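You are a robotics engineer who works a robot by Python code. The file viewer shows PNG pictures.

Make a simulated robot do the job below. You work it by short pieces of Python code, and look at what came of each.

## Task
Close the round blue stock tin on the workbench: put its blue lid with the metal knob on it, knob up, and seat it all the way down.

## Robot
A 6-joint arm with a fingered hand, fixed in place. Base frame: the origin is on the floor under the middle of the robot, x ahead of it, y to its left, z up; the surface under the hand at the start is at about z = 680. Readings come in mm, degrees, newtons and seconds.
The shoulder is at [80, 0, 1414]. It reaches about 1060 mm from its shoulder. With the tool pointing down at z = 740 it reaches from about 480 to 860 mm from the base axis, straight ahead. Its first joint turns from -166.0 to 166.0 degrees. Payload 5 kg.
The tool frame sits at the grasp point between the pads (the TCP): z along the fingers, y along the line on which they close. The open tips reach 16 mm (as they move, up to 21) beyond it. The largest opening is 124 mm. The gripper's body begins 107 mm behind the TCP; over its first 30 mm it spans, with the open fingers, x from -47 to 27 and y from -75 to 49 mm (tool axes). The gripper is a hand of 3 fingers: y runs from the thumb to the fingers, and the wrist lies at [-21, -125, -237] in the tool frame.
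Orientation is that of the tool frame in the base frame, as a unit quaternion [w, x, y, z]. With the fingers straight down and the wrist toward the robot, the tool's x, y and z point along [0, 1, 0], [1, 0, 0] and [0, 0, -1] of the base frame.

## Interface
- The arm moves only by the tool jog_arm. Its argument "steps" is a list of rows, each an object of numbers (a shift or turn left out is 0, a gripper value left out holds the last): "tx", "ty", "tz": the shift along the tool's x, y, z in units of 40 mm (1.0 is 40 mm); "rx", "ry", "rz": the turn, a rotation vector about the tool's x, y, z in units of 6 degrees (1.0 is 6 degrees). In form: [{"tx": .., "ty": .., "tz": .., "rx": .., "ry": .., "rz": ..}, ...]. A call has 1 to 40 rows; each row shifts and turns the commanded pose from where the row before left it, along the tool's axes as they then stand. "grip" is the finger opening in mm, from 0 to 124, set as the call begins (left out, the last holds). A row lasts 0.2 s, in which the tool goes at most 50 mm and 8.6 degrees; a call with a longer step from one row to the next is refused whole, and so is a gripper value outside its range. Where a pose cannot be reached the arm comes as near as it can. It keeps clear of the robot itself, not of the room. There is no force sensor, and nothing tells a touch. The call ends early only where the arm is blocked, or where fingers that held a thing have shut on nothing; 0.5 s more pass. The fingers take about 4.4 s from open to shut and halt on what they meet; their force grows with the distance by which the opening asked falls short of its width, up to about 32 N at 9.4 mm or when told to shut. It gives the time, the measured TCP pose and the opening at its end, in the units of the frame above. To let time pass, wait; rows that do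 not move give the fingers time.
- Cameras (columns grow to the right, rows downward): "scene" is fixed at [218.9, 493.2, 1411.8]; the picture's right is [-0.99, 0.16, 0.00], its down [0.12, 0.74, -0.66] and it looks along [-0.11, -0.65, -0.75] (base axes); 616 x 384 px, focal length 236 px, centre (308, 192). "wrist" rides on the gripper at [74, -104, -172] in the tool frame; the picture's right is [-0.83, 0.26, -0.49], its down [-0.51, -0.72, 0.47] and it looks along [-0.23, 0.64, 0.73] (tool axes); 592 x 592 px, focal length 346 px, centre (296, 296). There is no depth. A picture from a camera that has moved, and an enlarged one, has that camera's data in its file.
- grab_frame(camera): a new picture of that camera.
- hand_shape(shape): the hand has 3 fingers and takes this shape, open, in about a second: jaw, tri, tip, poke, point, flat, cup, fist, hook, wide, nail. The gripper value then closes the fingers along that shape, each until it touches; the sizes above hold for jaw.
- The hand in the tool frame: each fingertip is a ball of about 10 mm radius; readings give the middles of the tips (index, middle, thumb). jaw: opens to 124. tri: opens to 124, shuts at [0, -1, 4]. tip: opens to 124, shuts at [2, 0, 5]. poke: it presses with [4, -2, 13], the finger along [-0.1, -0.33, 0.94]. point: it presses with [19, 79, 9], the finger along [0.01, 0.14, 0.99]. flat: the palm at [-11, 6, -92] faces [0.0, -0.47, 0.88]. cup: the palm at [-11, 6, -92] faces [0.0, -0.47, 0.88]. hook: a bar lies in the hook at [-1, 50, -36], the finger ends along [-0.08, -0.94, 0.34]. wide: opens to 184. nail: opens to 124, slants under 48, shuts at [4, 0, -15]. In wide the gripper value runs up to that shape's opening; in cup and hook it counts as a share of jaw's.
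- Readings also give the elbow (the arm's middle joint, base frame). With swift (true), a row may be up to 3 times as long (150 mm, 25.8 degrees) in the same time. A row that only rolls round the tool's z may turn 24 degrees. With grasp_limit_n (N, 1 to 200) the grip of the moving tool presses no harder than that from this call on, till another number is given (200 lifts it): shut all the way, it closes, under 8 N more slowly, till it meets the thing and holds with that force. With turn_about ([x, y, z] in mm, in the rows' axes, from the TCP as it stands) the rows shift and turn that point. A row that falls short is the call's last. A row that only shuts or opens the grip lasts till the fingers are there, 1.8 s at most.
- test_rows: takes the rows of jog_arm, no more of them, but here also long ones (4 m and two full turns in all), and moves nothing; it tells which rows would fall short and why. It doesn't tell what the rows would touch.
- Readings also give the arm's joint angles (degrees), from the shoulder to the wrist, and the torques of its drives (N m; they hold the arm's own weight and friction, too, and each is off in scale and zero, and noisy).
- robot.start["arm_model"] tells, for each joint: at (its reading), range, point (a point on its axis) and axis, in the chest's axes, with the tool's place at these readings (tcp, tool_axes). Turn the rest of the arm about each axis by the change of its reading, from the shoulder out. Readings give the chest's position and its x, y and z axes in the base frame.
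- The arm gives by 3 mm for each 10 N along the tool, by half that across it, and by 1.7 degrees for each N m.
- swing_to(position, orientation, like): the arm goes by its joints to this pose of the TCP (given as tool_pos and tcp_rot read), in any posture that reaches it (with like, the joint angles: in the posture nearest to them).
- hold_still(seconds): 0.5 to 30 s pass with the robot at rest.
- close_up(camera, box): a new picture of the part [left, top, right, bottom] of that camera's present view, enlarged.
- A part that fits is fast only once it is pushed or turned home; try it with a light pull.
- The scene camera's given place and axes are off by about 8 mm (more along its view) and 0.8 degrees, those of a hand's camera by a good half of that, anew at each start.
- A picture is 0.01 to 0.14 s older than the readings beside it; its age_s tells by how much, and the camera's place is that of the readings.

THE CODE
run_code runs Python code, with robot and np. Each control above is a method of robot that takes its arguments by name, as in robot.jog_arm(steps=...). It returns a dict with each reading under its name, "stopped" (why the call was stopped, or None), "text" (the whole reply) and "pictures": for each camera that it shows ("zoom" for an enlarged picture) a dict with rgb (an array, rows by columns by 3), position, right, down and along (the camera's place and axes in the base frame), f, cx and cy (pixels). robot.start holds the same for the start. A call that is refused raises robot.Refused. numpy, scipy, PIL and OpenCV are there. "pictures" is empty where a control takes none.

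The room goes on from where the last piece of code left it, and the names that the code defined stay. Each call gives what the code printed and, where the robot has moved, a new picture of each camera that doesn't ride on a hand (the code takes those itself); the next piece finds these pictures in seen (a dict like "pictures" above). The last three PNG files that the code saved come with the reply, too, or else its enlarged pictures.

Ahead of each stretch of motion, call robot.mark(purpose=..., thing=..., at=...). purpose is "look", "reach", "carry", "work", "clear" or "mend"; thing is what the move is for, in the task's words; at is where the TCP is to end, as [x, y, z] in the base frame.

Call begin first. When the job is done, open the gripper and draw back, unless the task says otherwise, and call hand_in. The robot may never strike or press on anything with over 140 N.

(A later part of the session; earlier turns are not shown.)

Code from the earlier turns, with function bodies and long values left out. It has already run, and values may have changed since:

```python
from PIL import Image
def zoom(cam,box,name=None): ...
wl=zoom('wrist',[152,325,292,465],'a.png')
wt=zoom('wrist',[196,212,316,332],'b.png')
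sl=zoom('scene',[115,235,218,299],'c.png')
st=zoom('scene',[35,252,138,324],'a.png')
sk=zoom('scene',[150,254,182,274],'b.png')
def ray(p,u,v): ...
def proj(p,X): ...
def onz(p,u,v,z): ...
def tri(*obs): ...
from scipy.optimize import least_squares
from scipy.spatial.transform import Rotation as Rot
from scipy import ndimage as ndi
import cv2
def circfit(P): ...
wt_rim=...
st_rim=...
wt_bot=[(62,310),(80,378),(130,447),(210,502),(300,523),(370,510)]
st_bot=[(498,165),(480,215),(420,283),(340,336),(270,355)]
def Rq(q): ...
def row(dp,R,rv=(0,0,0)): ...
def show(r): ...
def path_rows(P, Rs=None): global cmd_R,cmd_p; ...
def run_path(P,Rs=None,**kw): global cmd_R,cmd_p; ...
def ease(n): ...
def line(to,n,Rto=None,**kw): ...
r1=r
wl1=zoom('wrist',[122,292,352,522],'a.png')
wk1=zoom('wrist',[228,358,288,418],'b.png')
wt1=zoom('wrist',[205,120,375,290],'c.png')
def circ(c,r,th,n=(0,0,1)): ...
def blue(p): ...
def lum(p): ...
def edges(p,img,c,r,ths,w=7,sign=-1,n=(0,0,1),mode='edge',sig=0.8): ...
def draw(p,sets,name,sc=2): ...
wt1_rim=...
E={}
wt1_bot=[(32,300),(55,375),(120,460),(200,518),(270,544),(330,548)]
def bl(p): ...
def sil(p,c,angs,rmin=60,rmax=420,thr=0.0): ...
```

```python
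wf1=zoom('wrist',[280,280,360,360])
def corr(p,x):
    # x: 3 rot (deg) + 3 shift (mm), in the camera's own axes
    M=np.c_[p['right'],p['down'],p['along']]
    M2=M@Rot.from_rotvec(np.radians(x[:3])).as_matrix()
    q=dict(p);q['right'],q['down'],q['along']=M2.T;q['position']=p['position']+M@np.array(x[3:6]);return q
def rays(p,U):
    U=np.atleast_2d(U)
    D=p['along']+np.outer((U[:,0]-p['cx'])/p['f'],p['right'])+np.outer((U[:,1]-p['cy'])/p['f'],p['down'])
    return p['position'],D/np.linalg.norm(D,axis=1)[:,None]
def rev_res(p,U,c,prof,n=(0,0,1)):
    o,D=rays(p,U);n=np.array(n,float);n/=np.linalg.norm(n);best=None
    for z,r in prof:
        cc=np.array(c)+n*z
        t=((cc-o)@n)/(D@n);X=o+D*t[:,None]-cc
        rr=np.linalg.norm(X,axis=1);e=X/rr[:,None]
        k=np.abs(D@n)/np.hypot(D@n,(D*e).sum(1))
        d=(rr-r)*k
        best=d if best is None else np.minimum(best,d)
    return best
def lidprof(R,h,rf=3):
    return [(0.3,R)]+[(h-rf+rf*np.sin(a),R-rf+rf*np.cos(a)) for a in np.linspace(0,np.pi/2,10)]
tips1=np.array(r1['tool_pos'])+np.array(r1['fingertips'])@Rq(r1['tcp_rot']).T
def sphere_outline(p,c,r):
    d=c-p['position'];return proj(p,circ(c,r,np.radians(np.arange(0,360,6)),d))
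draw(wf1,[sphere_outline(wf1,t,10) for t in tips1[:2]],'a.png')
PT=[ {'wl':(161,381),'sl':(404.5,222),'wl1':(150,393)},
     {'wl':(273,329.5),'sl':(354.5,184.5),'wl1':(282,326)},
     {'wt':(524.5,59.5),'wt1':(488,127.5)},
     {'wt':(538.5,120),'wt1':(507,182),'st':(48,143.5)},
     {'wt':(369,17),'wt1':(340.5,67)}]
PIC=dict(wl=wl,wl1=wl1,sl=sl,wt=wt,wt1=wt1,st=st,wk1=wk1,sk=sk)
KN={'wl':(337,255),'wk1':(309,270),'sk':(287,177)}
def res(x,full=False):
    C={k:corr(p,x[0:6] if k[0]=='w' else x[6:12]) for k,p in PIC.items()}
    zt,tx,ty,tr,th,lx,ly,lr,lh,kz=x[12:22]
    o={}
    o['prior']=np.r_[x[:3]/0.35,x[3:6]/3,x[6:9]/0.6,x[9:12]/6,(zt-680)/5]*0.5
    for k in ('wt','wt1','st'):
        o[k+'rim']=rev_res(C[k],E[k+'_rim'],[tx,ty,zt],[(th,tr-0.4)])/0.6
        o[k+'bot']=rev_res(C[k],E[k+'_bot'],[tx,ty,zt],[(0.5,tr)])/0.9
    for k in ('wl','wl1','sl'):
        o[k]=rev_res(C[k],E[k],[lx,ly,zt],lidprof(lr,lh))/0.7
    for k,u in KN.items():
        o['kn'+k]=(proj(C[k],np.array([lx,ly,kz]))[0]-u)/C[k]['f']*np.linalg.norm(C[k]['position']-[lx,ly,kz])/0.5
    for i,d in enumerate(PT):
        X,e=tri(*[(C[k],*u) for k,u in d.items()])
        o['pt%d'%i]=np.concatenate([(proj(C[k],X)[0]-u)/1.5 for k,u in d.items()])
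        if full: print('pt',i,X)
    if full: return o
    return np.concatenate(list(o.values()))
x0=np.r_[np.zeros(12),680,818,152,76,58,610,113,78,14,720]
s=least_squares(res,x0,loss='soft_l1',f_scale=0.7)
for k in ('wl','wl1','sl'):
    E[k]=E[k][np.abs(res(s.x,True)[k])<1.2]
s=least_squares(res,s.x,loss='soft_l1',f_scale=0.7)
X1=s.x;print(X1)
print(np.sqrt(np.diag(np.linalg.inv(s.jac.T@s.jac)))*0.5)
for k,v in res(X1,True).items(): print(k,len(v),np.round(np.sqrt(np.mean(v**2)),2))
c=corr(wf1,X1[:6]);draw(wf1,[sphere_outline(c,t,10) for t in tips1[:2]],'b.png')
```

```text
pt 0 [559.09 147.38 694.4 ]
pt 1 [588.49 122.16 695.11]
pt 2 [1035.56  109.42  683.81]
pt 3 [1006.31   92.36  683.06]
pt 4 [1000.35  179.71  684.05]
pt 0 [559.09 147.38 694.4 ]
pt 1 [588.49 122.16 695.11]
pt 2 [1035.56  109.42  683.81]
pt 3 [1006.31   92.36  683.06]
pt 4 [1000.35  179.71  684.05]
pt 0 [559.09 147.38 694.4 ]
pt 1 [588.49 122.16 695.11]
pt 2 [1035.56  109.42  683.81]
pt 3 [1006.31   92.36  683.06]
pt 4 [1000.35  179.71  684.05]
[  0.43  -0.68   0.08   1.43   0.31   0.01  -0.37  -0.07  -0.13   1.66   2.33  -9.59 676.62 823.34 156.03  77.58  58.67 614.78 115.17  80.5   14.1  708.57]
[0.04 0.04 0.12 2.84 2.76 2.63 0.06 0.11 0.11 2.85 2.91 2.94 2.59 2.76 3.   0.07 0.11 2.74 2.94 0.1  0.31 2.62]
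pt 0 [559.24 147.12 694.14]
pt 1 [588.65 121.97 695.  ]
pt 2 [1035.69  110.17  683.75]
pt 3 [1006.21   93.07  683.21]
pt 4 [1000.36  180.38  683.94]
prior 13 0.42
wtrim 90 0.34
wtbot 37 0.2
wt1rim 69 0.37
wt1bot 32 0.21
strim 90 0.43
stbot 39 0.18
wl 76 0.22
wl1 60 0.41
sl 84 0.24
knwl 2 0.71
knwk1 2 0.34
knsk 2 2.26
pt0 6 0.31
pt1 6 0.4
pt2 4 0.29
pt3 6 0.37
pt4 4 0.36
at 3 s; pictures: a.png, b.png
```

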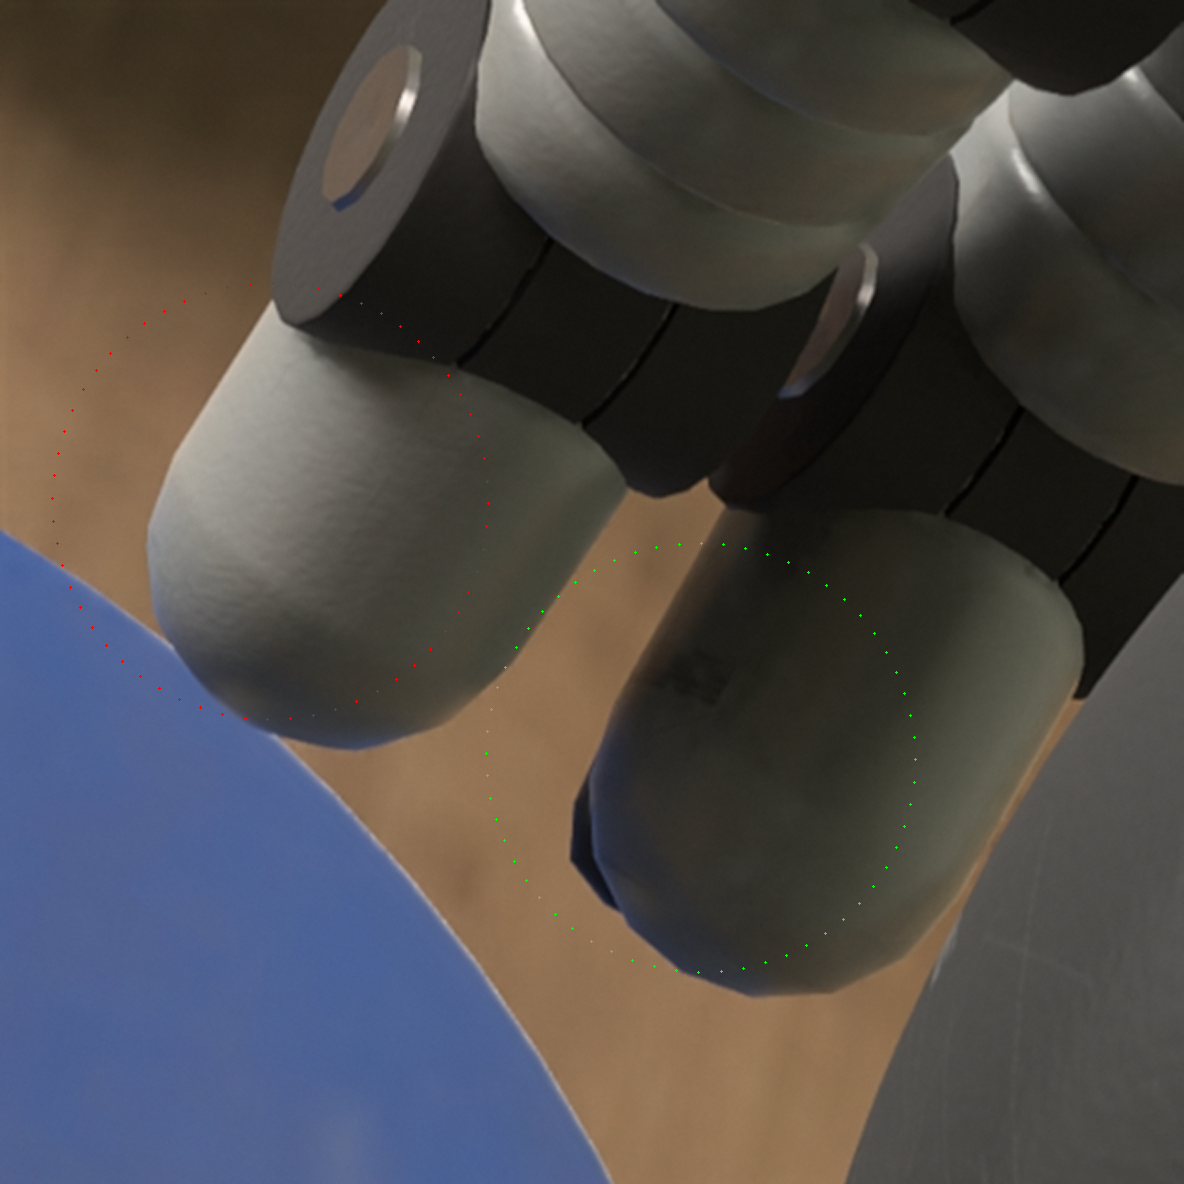

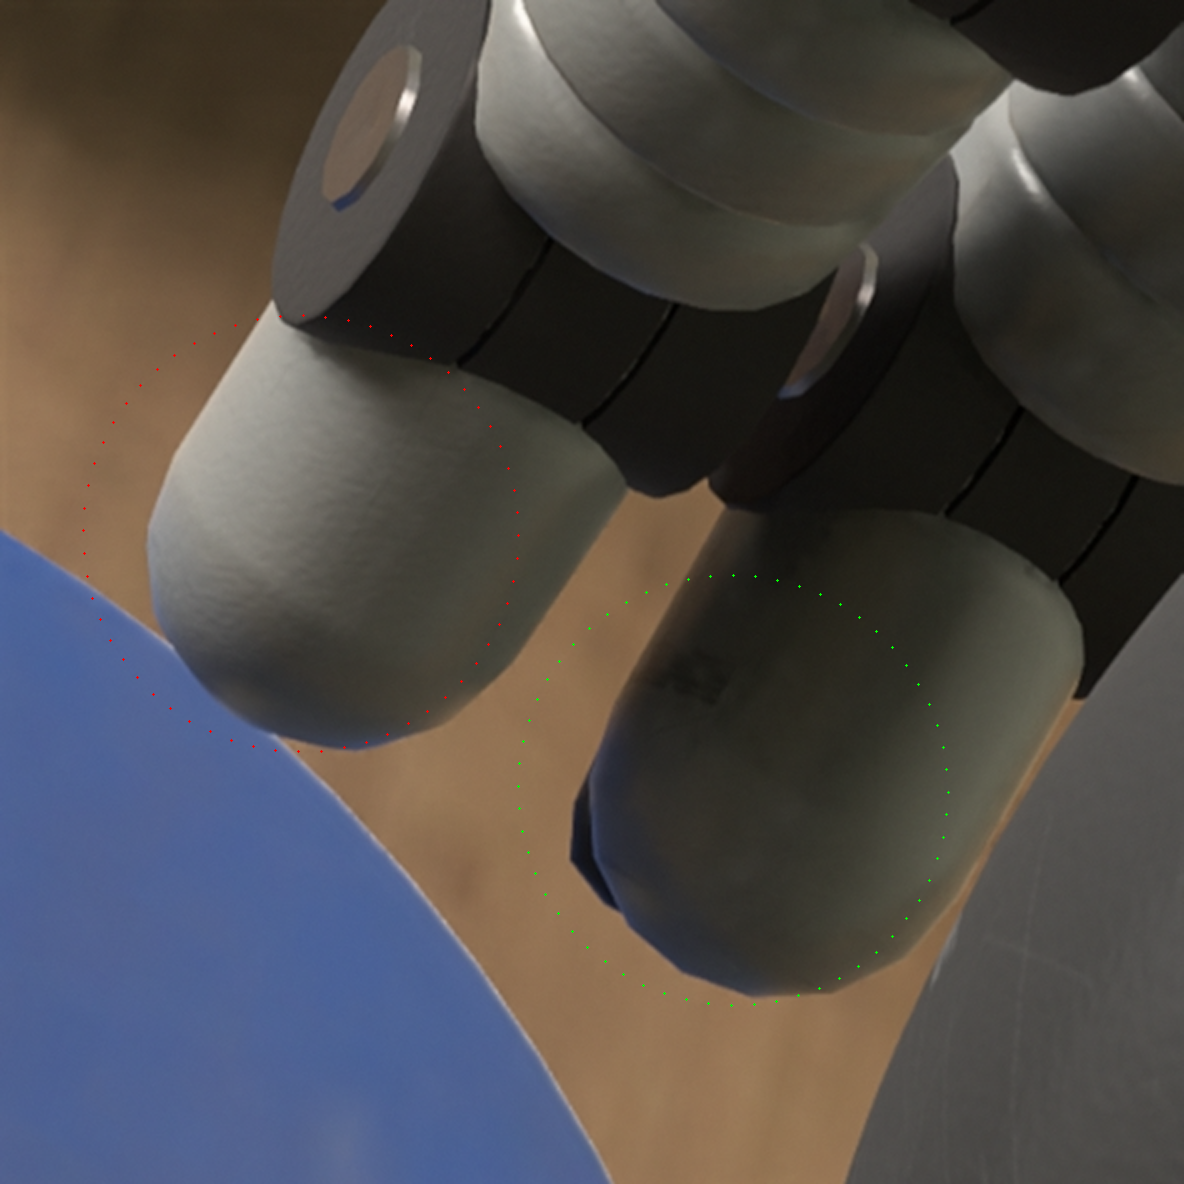

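```python
sf1=zoom('scene',[120,232,190,276],'a.png')
draw(sf1,[sphere_outline(corr(sf1,X1[6:12]),t,10) for t in tips1],'a.png')
sk1=zoom('scene',[154,257,176,271])
draw(sk1,[],'b.png')
wth1=zoom('wrist',[255,395,335,475])
draw(wth1,[sphere_outline(corr(wth1,X1[:6]),tips1[2],10)],'c.png')
C={k:corr(p,X1[0:6] if k[0]=='w' else X1[6:12]) for k,p in PIC.items()}
print(tri(*[(C[k],*u) for k,u in KN.items()]))
print(tri((C['wl'],455,188),(C['sl'],226,137),(C['wl1'],466,170)))
print(tri((C['wl'],315,387),(C['sl'],383,146),(C['wl1'],331,395)))
```

```text
(array([615.01, 114.81, 707.55]), [np.float64(0.6572563317714488), np.float64(0.34038449276311095), np.float64(0.88319706077198)])
(array([665.42,  81.28, 692.13]), [np.float64(0.40810864993111357), np.float64(0.23447587044308094), np.float64(0.43790175001518505)])
(array([577.85, 101.58, 695.05]), [np.float64(0.3478148787057326), np.float64(0.2665953933249987), np.float64(0.48239905047142384)])
at 3 s; pictures: a.png, b.png, c.png
```

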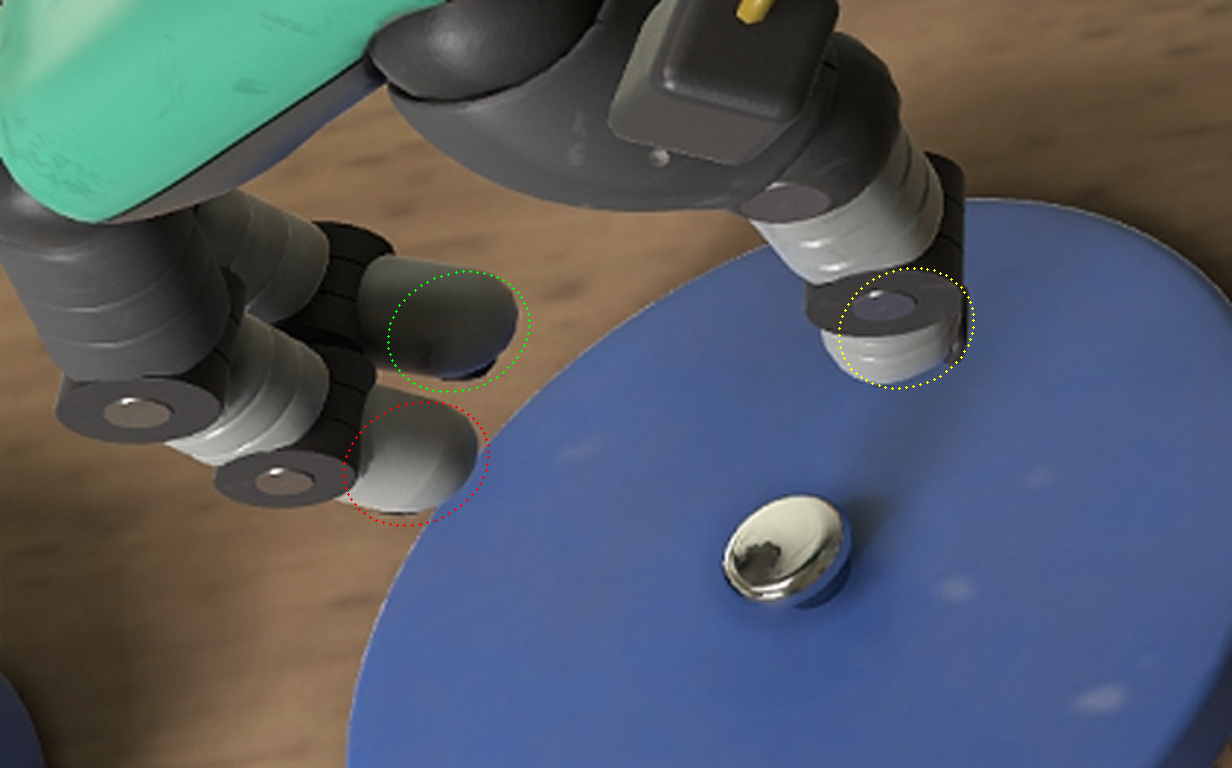

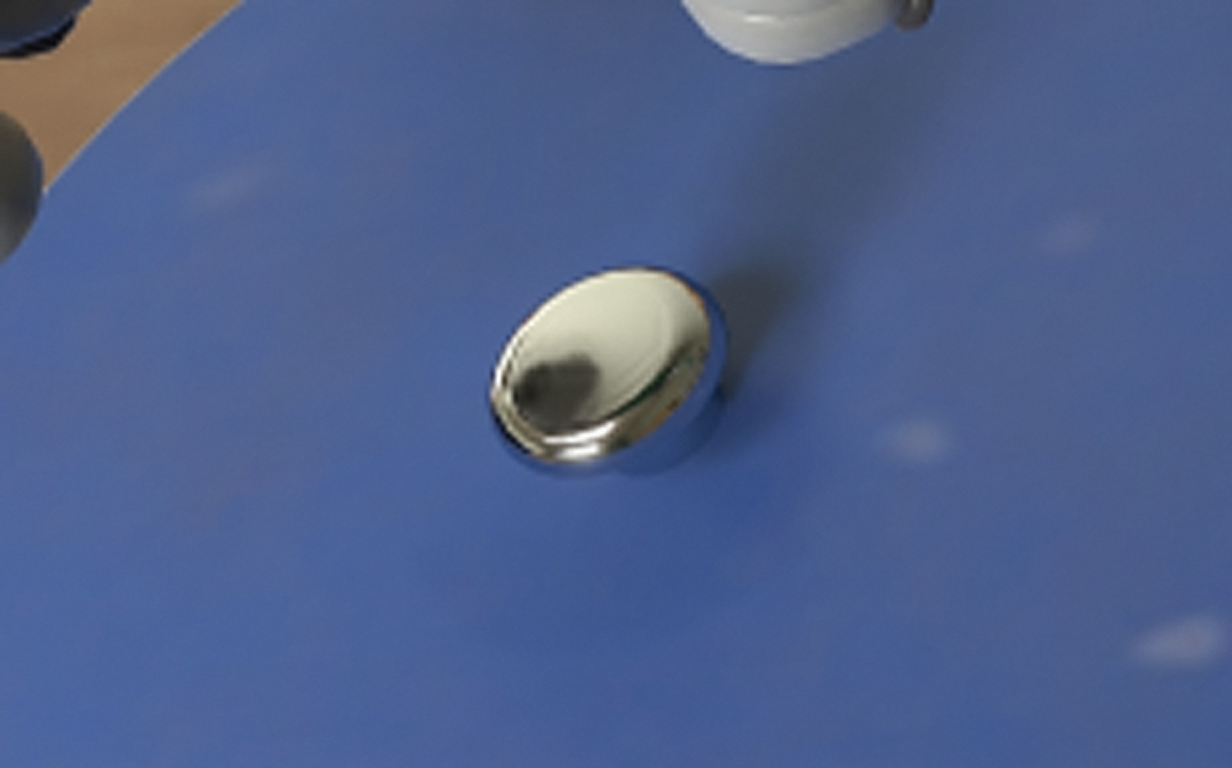

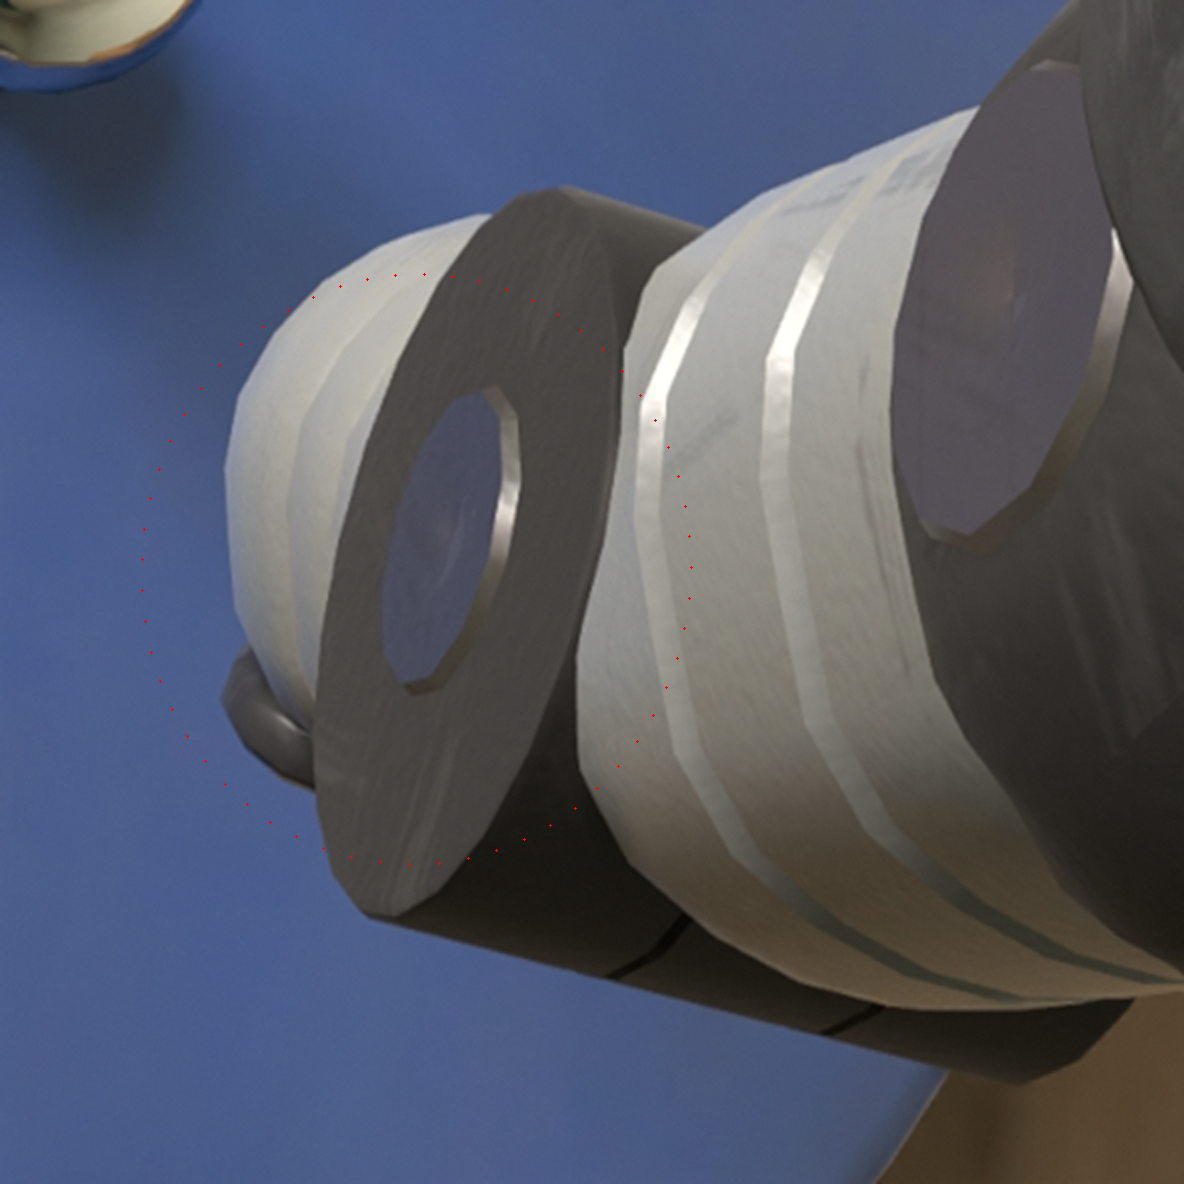

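```python
PIC.update(sk1=sk1,sf1=sf1,wf1=wf1,wth1=wth1)
KN={'wl':(337,255),'wk1':(309,270),'sk1':(296,175)}
TIP=[('sf1',0,(411,453)),('sf1',1,(452,317)),('sf1',2,(891,321)),('wf1',0,(352,545)),('wf1',1,(790,795)),('wth1',2,(500,525))]
def res2(x,full=False):
    C={k:corr(p,x[0:6] if k[0]=='w' else x[6:12]) for k,p in PIC.items()}
    e=np.concatenate([(proj(C[k],tips1[i])[0]-np.array(u)/2)/C[k]['f']*((tips1[i]-C[k]['position'])@C[k]['along']) for k,i,u in TIP])
    if full: print(e)
    return np.r_[res(x),e/1.5]
s=least_squares(res2,X1,loss='soft_l1',f_scale=0.7);X2=s.x;print(X2);res2(X2,True)
print(np.sqrt(np.diag(np.linalg.inv(s.jac.T@s.jac)))*0.5)
for k,v in res(X2,True).items(): print(k,len(v),np.round(np.sqrt(np.mean(v**2)),2))
C={k:corr(p,X2[0:6] if k[0]=='w' else X2[6:12]) for k,p in PIC.items()}
K,e=tri(*[(C[k],*u) for k,u in KN.items()]);print(K,e)
th=np.radians(np.arange(0,360,5))
for k,f in (('sk1','a.png'),('wk1','b.png')):
    draw(PIC[k],[proj(C[k],circ(K-[0,0,dz],r,th)) for dz,r in ((0,7),(4,10),(13,7))],f)
```

```text
[  0.44  -0.69   0.05  -1.27   0.09  -3.48  -0.38  -0.11  -0.15   5.2    3.22 -12.06 677.97 820.55 159.33  77.58  58.66 612.   118.35  80.49  14.13 710.45]
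[-0.32 -0.15 -0.09  0.64  1.09 -0.62  0.34 -0.46 -0.31 -0.34 -0.22  0.34]
[0.04 0.03 0.12 0.38 0.56 2.05 0.06 0.1  0.1  1.54 1.31 2.05 1.67 1.1  0.97 0.07 0.11 1.08 0.9  0.1  0.31 1.71]
pt 0 [556.46 150.26 695.47]
pt 1 [585.89 125.13 696.33]
pt 2 [1032.9   113.57  685.1 ]
pt 3 [1003.53   96.44  684.51]
pt 4 [997.54 183.76 685.28]
prior 13 0.5
wtrim 90 0.34
wtbot 37 0.2
wt1rim 69 0.38
wt1bot 32 0.21
strim 90 0.43
stbot 39 0.18
wl 76 0.23
wl1 60 0.41
sl 84 0.24
knwl 2 0.38
knwk1 2 0.66
knsk1 2 0.7
pt0 6 0.31
pt1 6 0.39
pt2 4 0.29
pt3 6 0.38
pt4 4 0.36
[611.45 118.7  711.51] [np.float64(0.3846857075022843), np.float64(0.37250677067815574), np.float64(0.2007029706511646)]
at 3 s; pictures: a.png, b.png
```

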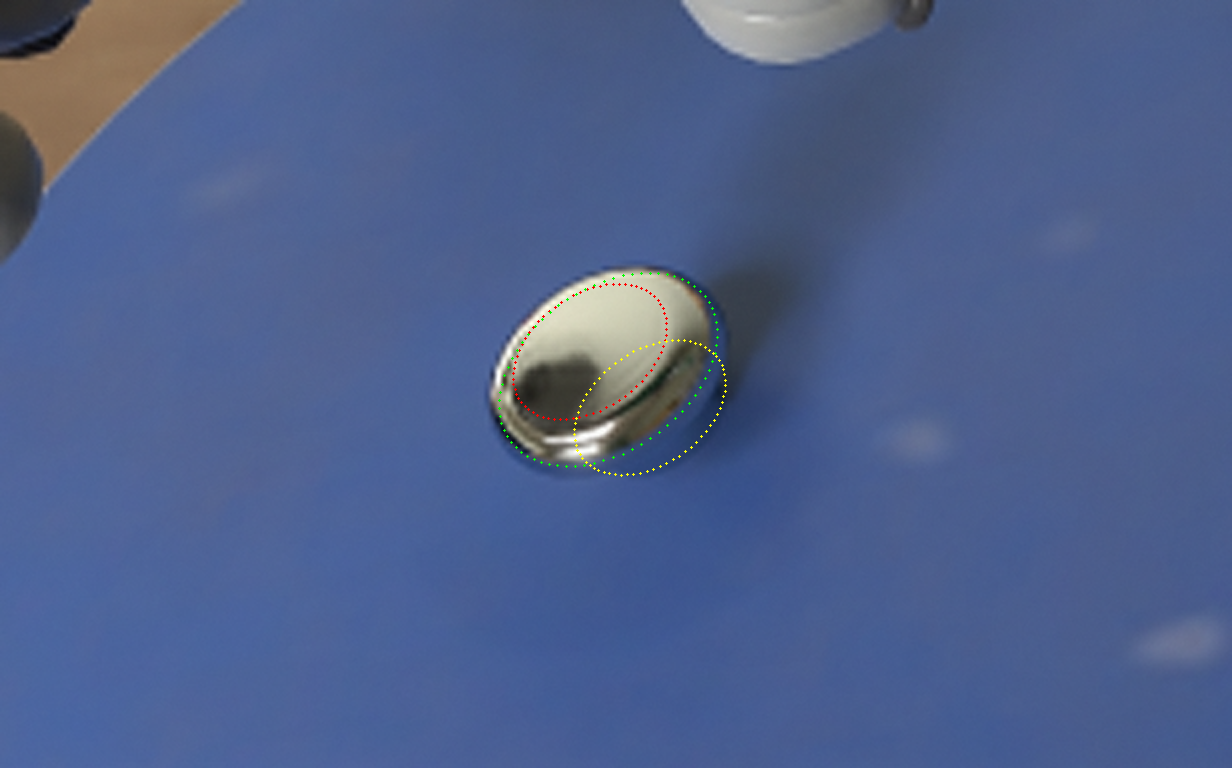

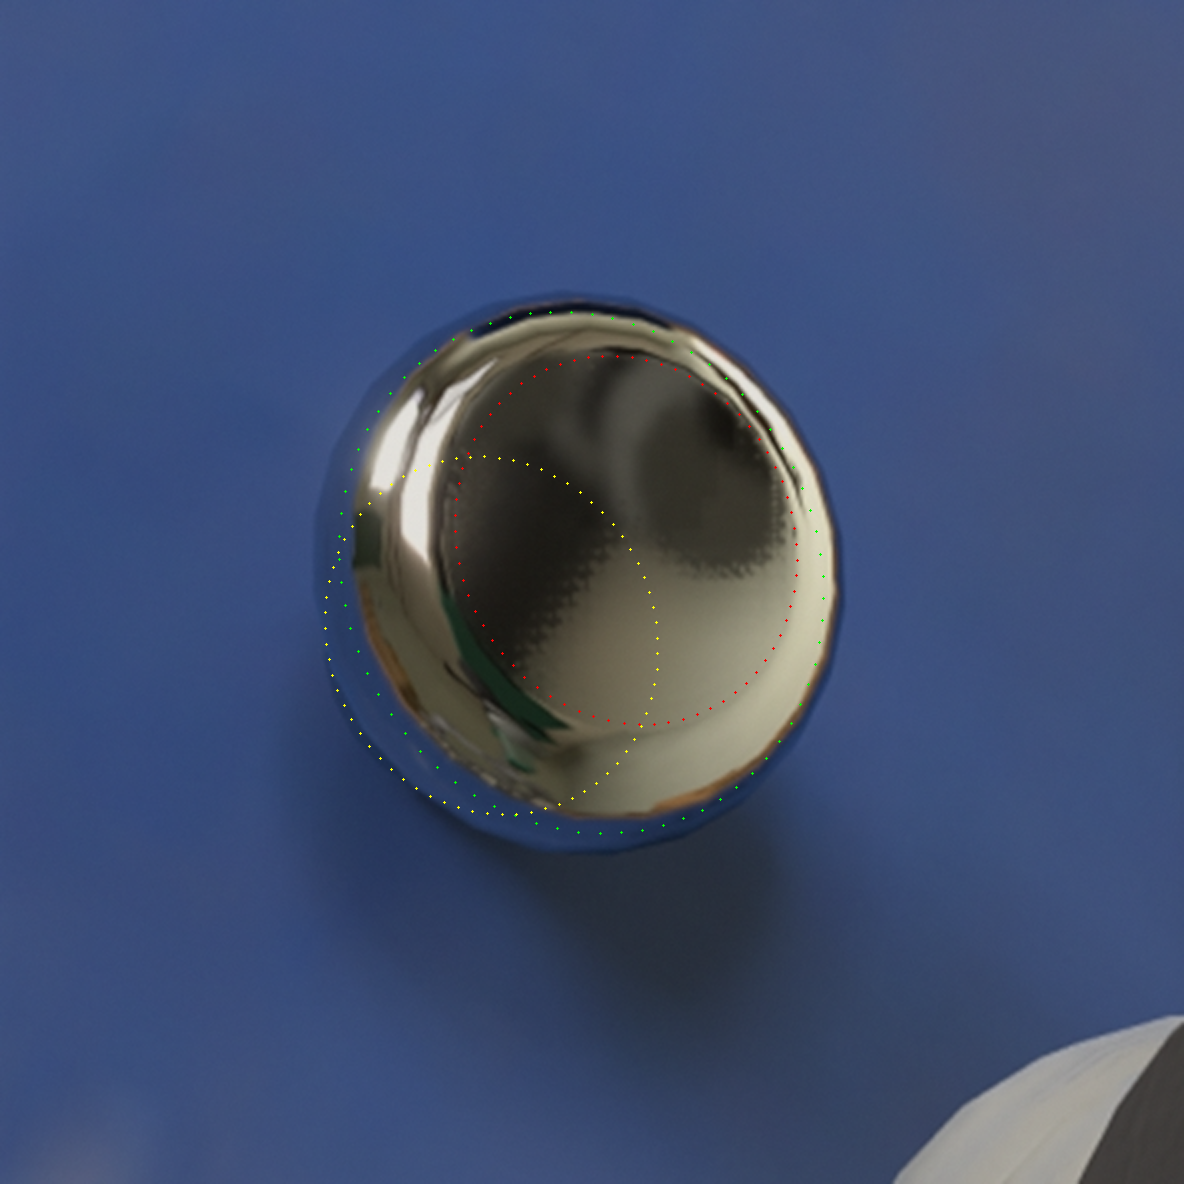

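```python
robot.mark(purpose='reach',thing='metal knob of the blue lid',at=[610,119,713])
r=line([610.3,119.6,714.5],6,grip=38); show(r); r2=r
w2=robot.grab_frame(camera='wrist')['pictures']['wrist']
Image.fromarray(w2['rgb']).save('a.png')
wk2=zoom('wrist',[230,300,370,440],'b.png')
sk2=zoom('scene',[140,248,196,283],'c.png')
wl2=zoom('wrist',[130,245,400,515])
```

```text
t 4.7
stopped None
tool_pos [611.3, 118.9, 714.7]
tcp_rot [0.0, 0.707, 0.707, 0.0]
gripper_width 37.1
fingertips [[11.9, 27.0, 4.9], [-13.0, 28.8, 4.9], [-0.3, -28.0, 2.2]]
joint angles [-13.6, 1.6, 0.0, 87.1, -10.2, -52.9, 17.1]
joint torques [-0.29, 13.02, -0.47, 10.32, -0.13, 1.12, 0.11]
at 5 s; pictures: scene, a.png, b.png, c.png
```

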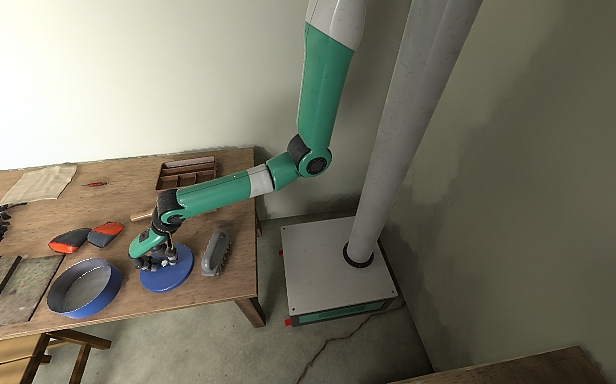

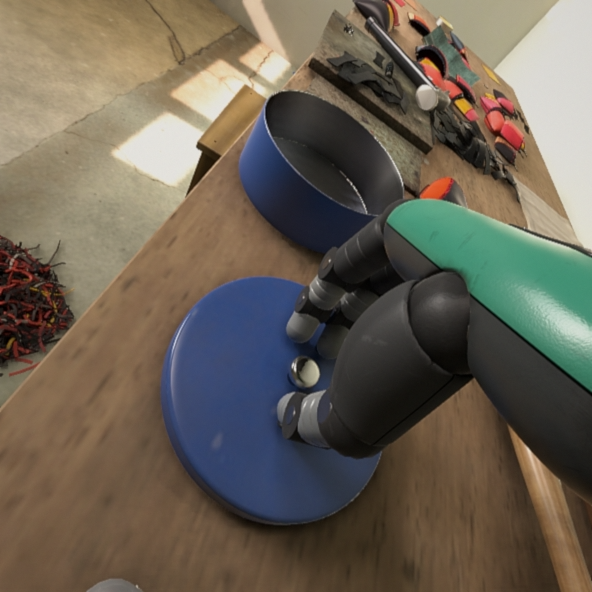

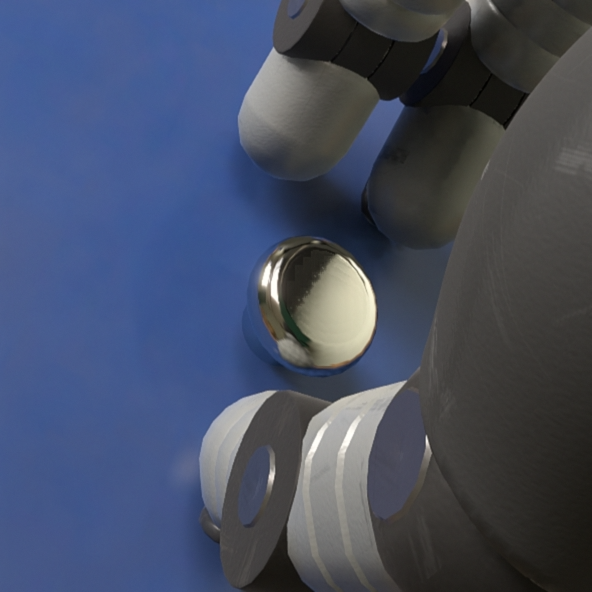

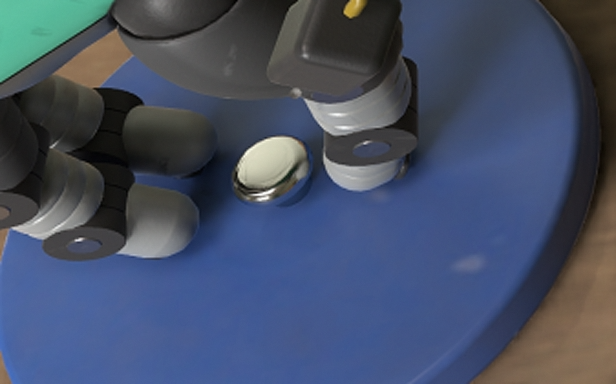

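```python
wt2=zoom('wrist',[230,80,410,260])
cw=corr(wk2,X2[:6]);cs=corr(sk2,X2[6:12])
tips2=np.array(r2['tool_pos'])+np.array(r2['fingertips'])@Rq(r2['tcp_rot']).T
print(tips2)
for c,p,f in ((cw,wk2,'a.png'),(cs,sk2,'b.png')):
    draw(p,[sphere_outline(c,t,9.5) for t in tips2]+[proj(c,circ(K-[0,0,dz],r,th)) for dz,r in ((4.5,10.7),(14,7))],f)
print(tri((cw,296,123),(cs,160,221)),tri((cw,423,193),(cs,177,142)),tri((cw,327,304),(cs,269,165)))
```

```text
[[638.3 130.8 709.8]
 [640.1 105.9 709.8]
 [583.3 118.6 712.5]]
(array([635.56, 132.94, 713.9 ]), [np.float64(0.10600603207682048), np.float64(0.1060060320768535)]) (array([638.63, 107.42, 710.95]), [np.float64(0.2139377018229355), np.float64(0.21393770182303662)]) (array([610.73, 119.09, 712.14]), [np.float64(0.42568919141522943), np.float64(0.42568919141495565)])
at 5 s; pictures: a.png, b.png
```

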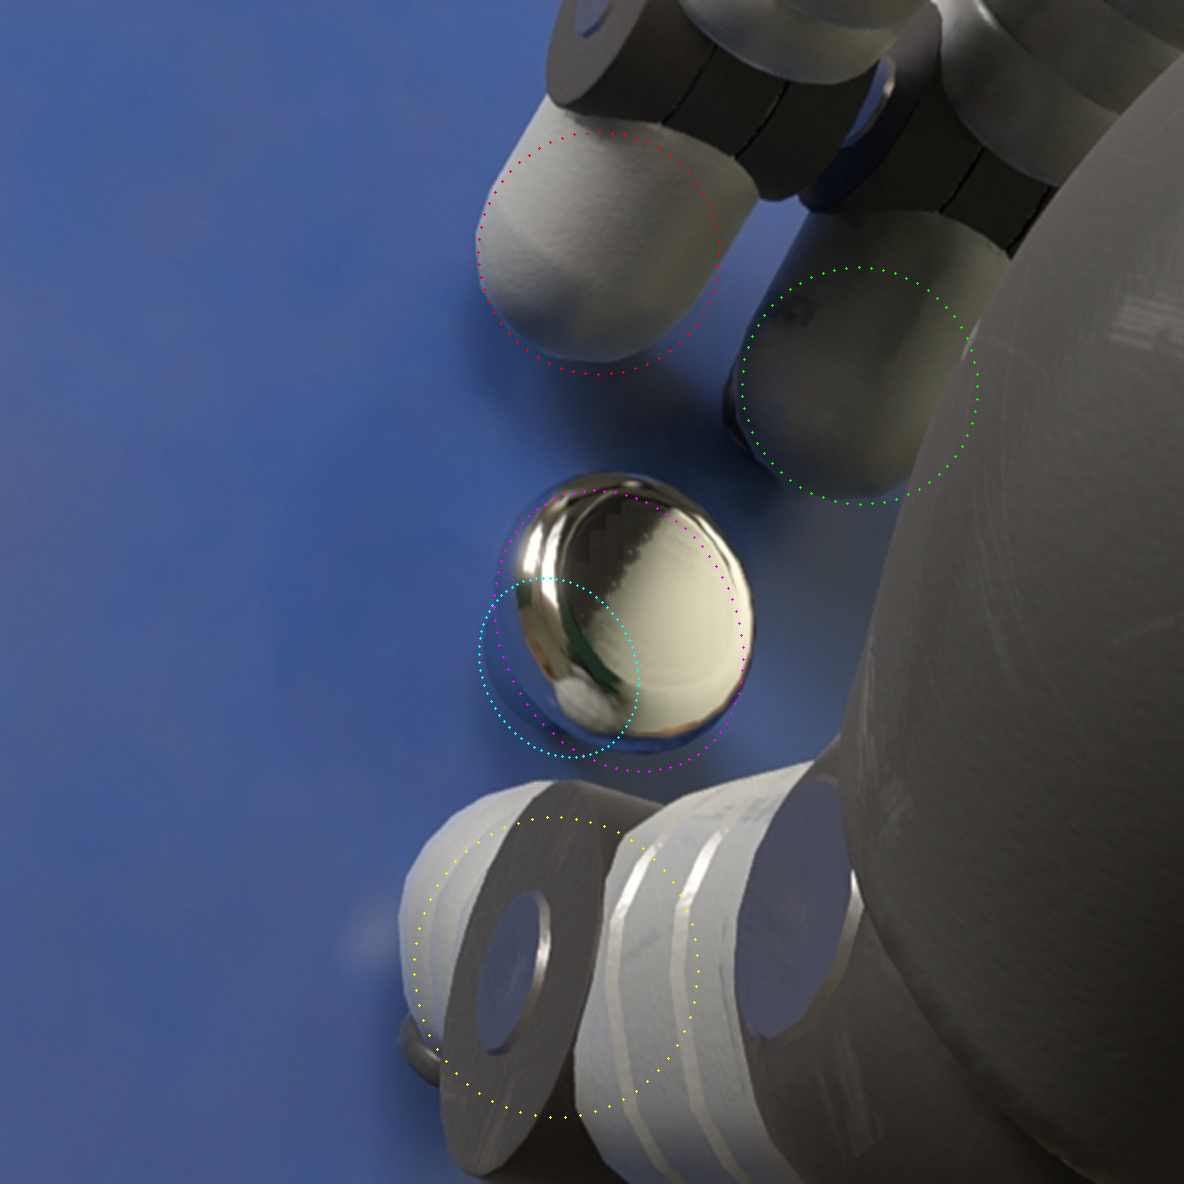

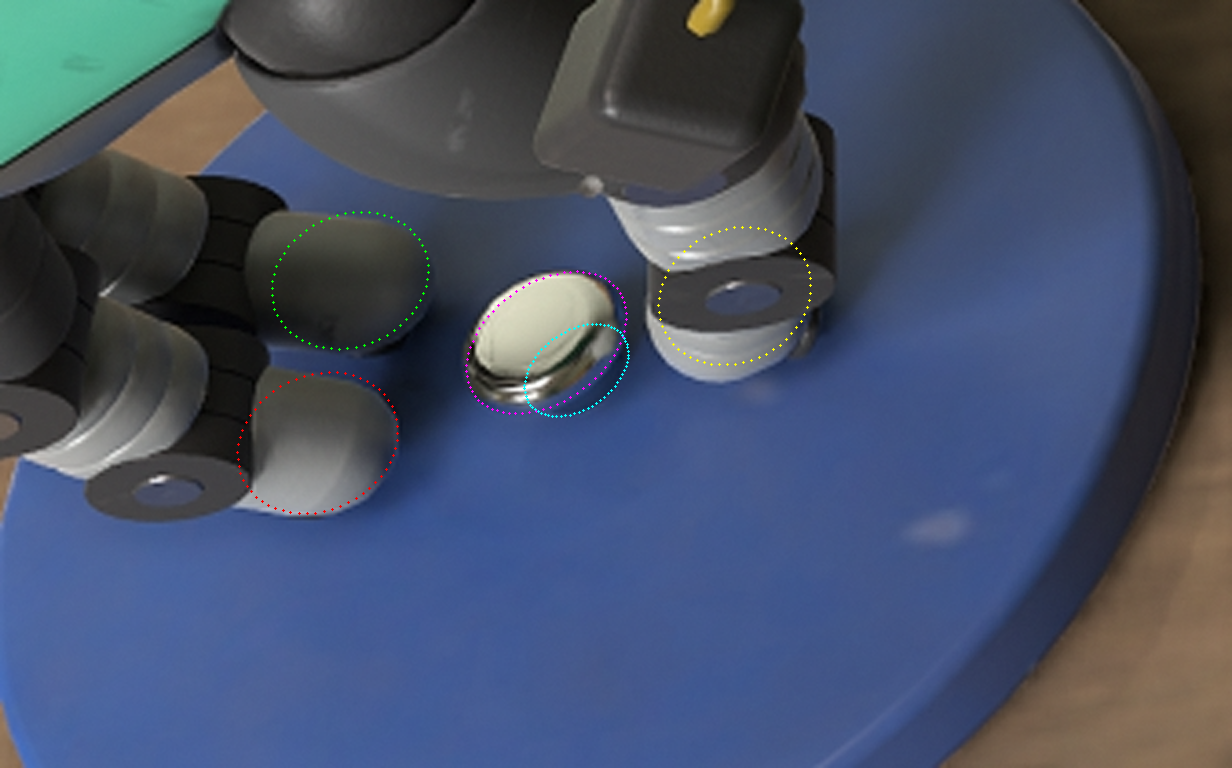

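```python
robot.mark(purpose='reach',thing='metal knob of the blue lid',at=[610,119,712])
r=line([610.3,119.6,711.8],1); show(r)
r=robot.jog_arm(steps=[{}],grip=0,grasp_limit_n=20); show(r); r3=r
wk3=zoom('wrist',[230,300,370,440],'a.png')
sk3=zoom('scene',[140,248,196,283],'b.png')
wl3=zoom('wrist',[130,255,410,535],'c.png')
```

```text
t 5.2
stopped None
tool_pos [613.3, 120.3, 714.8]
tcp_rot [0.0, 0.707, 0.707, 0.001]
gripper_width 36.3
fingertips [[11.8, 29.3, 5.3], [-13.0, 28.8, 4.9], [0.4, -29.8, 4.3]]
joint angles [-13.5, 1.8, 0.0, 86.9, -10.0, -52.8, 17.0]
joint torques [-0.39, 10.24, -0.32, 7.68, 0.21, 0.5, 0.03]
t 7.3
stopped None
tool_pos [611.0, 119.3, 715.7]
tcp_rot [-0.002, 0.706, 0.708, -0.001]
gripper_width 5.7
fingertips [[11.4, 12.0, 4.7], [-12.1, 10.1, 4.8], [-0.5, -19.3, 3.5]]
joint angles [-13.4, 1.8, 0.0, 87.1, -9.7, -53.3, 16.7]
joint torques [0.09, 11.08, -0.46, 7.74, -0.24, 1.05, 0.06]
at 7 s; pictures: scene, a.png, b.png, c.png
```

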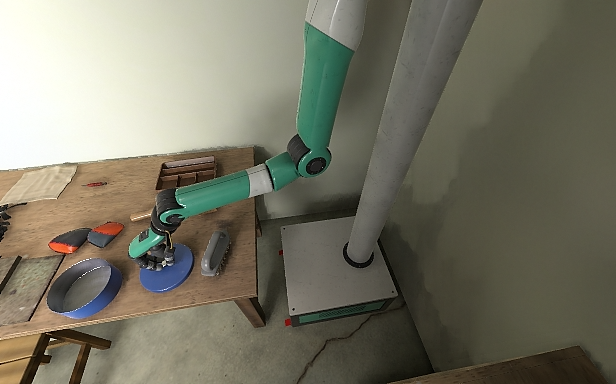

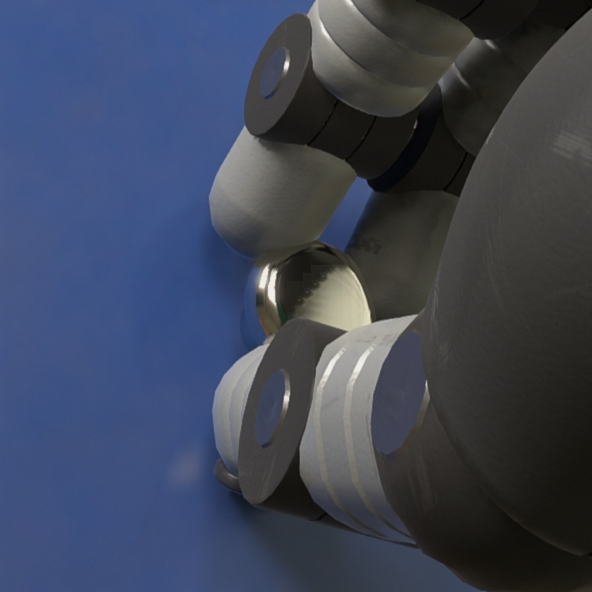

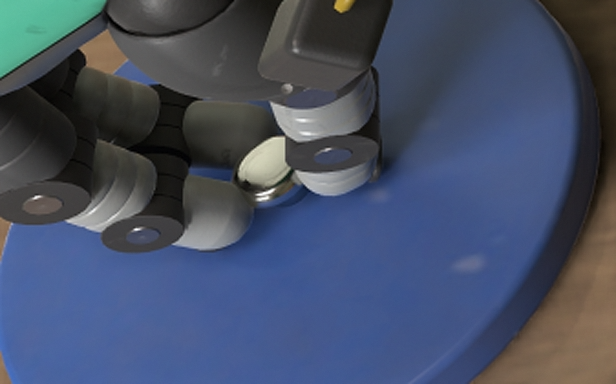

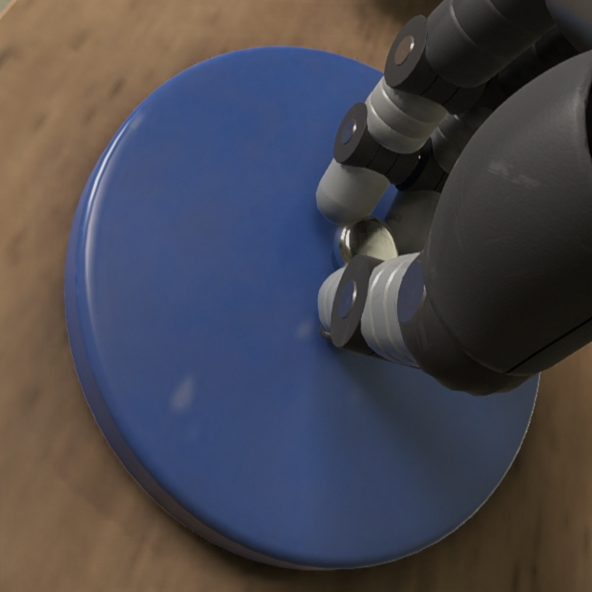

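```python
robot.mark(purpose='carry',thing='blue lid onto the stock tin',at=[821,159,765])
r=line([610.3,119.6,733],4); show(r); r4=r
wk4=zoom('wrist',[230,300,370,440],'a.png')
sl4=zoom('scene',[115,235,218,299],'b.png')
wl4=zoom('wrist',[130,255,410,535],'c.png')
```

```text
t 8.4
stopped None
tool_pos [610.7, 118.9, 732.0]
tcp_rot [0.001, 0.708, 0.706, 0.0]
gripper_width 5.6
fingertips [[11.4, 12.0, 4.7], [-12.1, 10.1, 4.8], [-0.9, -18.8, 4.1]]
joint angles [-13.5, 1.3, 0.0, 90.1, -9.8, -55.6, 16.5]
joint torques [0.14, 15.18, -0.41, 11.43, -0.12, 1.29, 0.08]
at 8 s; pictures: scene, a.png, b.png, c.png
```

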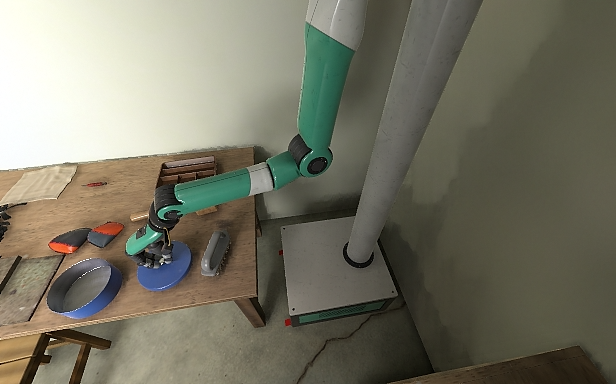

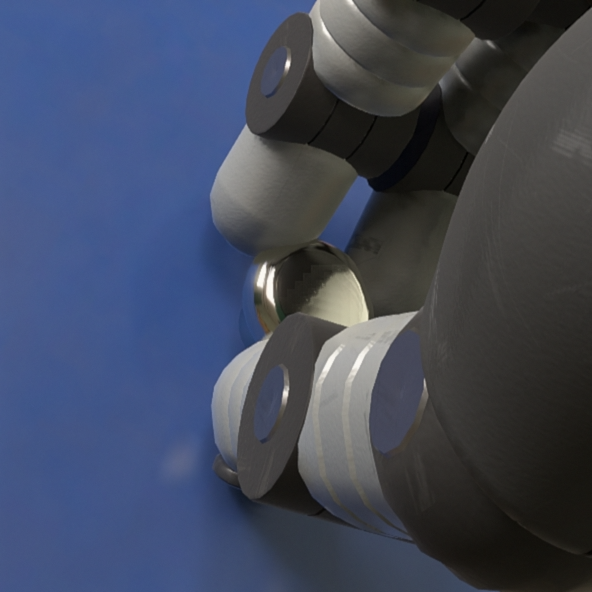

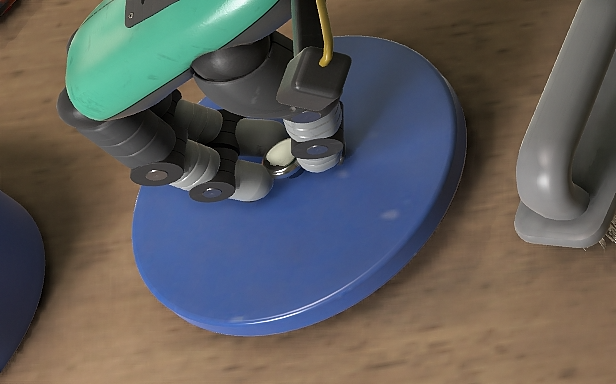

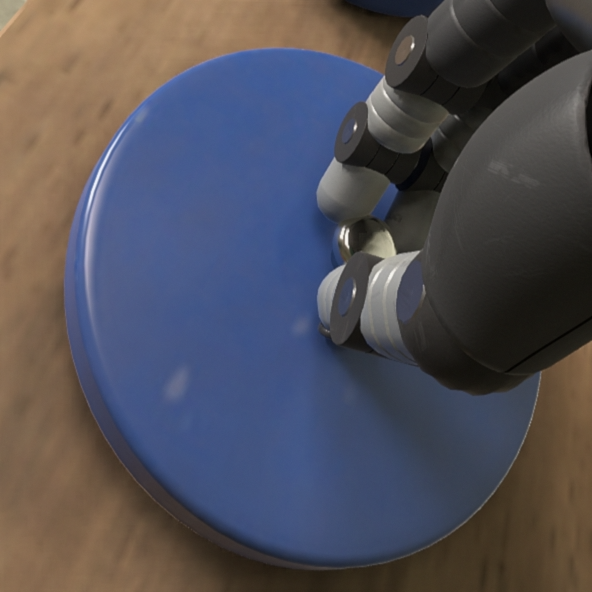

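```python
from scipy.spatial import ConvexHull
zt,tx,ty,tr,thh,lx,ly,lr,lh,kz=X2[12:22]
LP=lidprof(lr,lh)
def cc(p): return corr(p,X2[:6] if p['rgb'].shape[0]==592 else X2[6:12])
def nvec(a,b): 
    n=np.array([np.tan(np.radians(a)),np.tan(np.radians(b)),1]);return n/np.linalg.norm(n)
def hull(c,pos,prof,n=(0,0,1),step=10):
    n=np.array(n,float)
    U=np.vstack([proj(c,circ(np.array(pos)+n*z,r,np.radians(np.arange(0,360,1)),n)) for z,r in prof])
    H=U[ConvexHull(U).vertices];H=np.vstack([H,H[:1]])
    L=np.r_[0,np.cumsum(np.linalg.norm(np.diff(H,axis=0),axis=1))];s=np.arange(0,L[-1],step)
    P=np.c_[np.interp(s,L,H[:,0]),np.interp(s,L,H[:,1])]
    T=np.roll(P,-1,0)-np.roll(P,1,0);T/=np.linalg.norm(T,axis=1)[:,None]
    N=np.c_[T[:,1],-T[:,0]];N*=np.sign(((P-P.mean(0))*N).sum(1))[:,None]
    return P,N,T
def track(p,pos,prof,n=(0,0,1),w=6):
    P,N,T=hull(cc(p),pos,prof,n);im=ndi.gaussian_filter(bl(p),0.7);out=[]
    s=np.arange(-w-4,w+4.01,0.25)
    for u,nn,t in zip(P,N,T):
        if not(8<u[0]<im.shape[1]-8 and 8<u[1]<im.shape[0]-8): continue
        v=np.mean([ndi.map_coordinates(im,[u[1]-.5+k*t[1]+s*nn[1],u[0]-.5+k*t[0]+s*nn[0]],order=1,mode='nearest') for k in range(-3,4)],0)
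        g=-ndi.gaussian_filter1d(v,2,order=1);i=16+np.argmax(g[16:-16])
        vi,vo=v[i-14],v[i+14]
        if vo<-0.12 and vi>-0.03 and vi-vo>0.17: out.append(u+s[i]*nn)
    return np.array(out)
def fitlid(ps,x,prof=LP,fix=None):
    x=np.array(x,float)
    for w in (9,5,3):
        Es=[track(p,x[:3],prof,nvec(*x[3:]),w) for p in ps]
        def f(x):
            o=[rev_res(cc(p),e,x[:3],prof,nvec(*x[3:])) for p,e in zip(ps,Es) if len(e)]
            if fix: o.append(np.array([(x[i]-v)*300 for i,v in fix.items()]))
            return np.concatenate(o)
        s=least_squares(f,x,loss='soft_l1',f_scale=0.2);x=s.x
    return x,Es,np.sqrt(np.mean(s.fun**2)),np.sqrt(np.diag(np.linalg.inv(s.jac.T@s.jac)))*0.25
for nm,ps,z,rr in (('wl1',[wl1],678,r1),('wl2',[wl2],678,r2),('wl3',[wl3],678,r3),('wl4',[wl4],695,r4),('sl',[sl],678,r2),('sl4',[sl4],695,r4),('both4',[wl4,sl4],695,r4)):
    x,Es,e,sd=fitlid(ps,[lx,ly,z,0,0]);print(nm,x,[len(a) for a in Es],round(e,2),sd,'rel',x[:3]-rr['tool_pos'])
draw(wl4,[Es[0]],'a.png');draw(sl4,[Es[1]],'b.png')
c=cc(wt2);e=edges(c,lum(wt2),[tx,ty,zt+thh],tr,np.arange(-50,200,4),w=8,mode='ridge')
s=least_squares(lambda x:rev_res(c,e,x,[(0,tr-.4)]),[tx,ty,zt+thh],loss='soft_l1',f_scale=.2);print(s.x,np.std(s.fun))
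```

```text
wl1 [611.93 118.54 677.92  -0.08   0.07] [119] 0.15 [0.06 0.05 0.17 0.17 0.14] rel [  4.33   7.94 -92.98]
wl2 [612.62 118.92 679.21  -0.02   0.37] [89] 0.1 [0.12 0.06 0.13 0.16 0.25] rel [  1.32   0.02 -35.49]
wl3 [612.56 117.7  678.21  -0.15   0.46] [104] 0.1 [0.07 0.06 0.12 0.15 0.15] rel [  1.56  -1.6  -37.49]
wl4 [612.8  117.6  694.5   -0.03   1.26] [103] 0.12 [0.07 0.06 0.12 0.16 0.16] rel [  2.1  -1.3 -37.5]
sl [613.46 117.07 675.32  -0.26   0.3 ] [98] 0.12 [0.28 0.26 0.51 0.11 0.1 ] rel [  2.16  -1.83 -39.38]
sl4 [612.98 116.63 691.01  -0.15   1.19] [74] 0.12 [0.3  0.28 0.51 0.13 0.15] rel [  2.28  -2.27 -40.99]
both4 [612.69 117.39 693.68  -1.1    1.64] [103, 75] 0.45 [0.08 0.06 0.12 0.1  0.11] rel [  1.99  -1.51 -38.32]
[822.89 160.32 736.22] 0.2706710365680871
at 8 s; pictures: a.png, b.png
```

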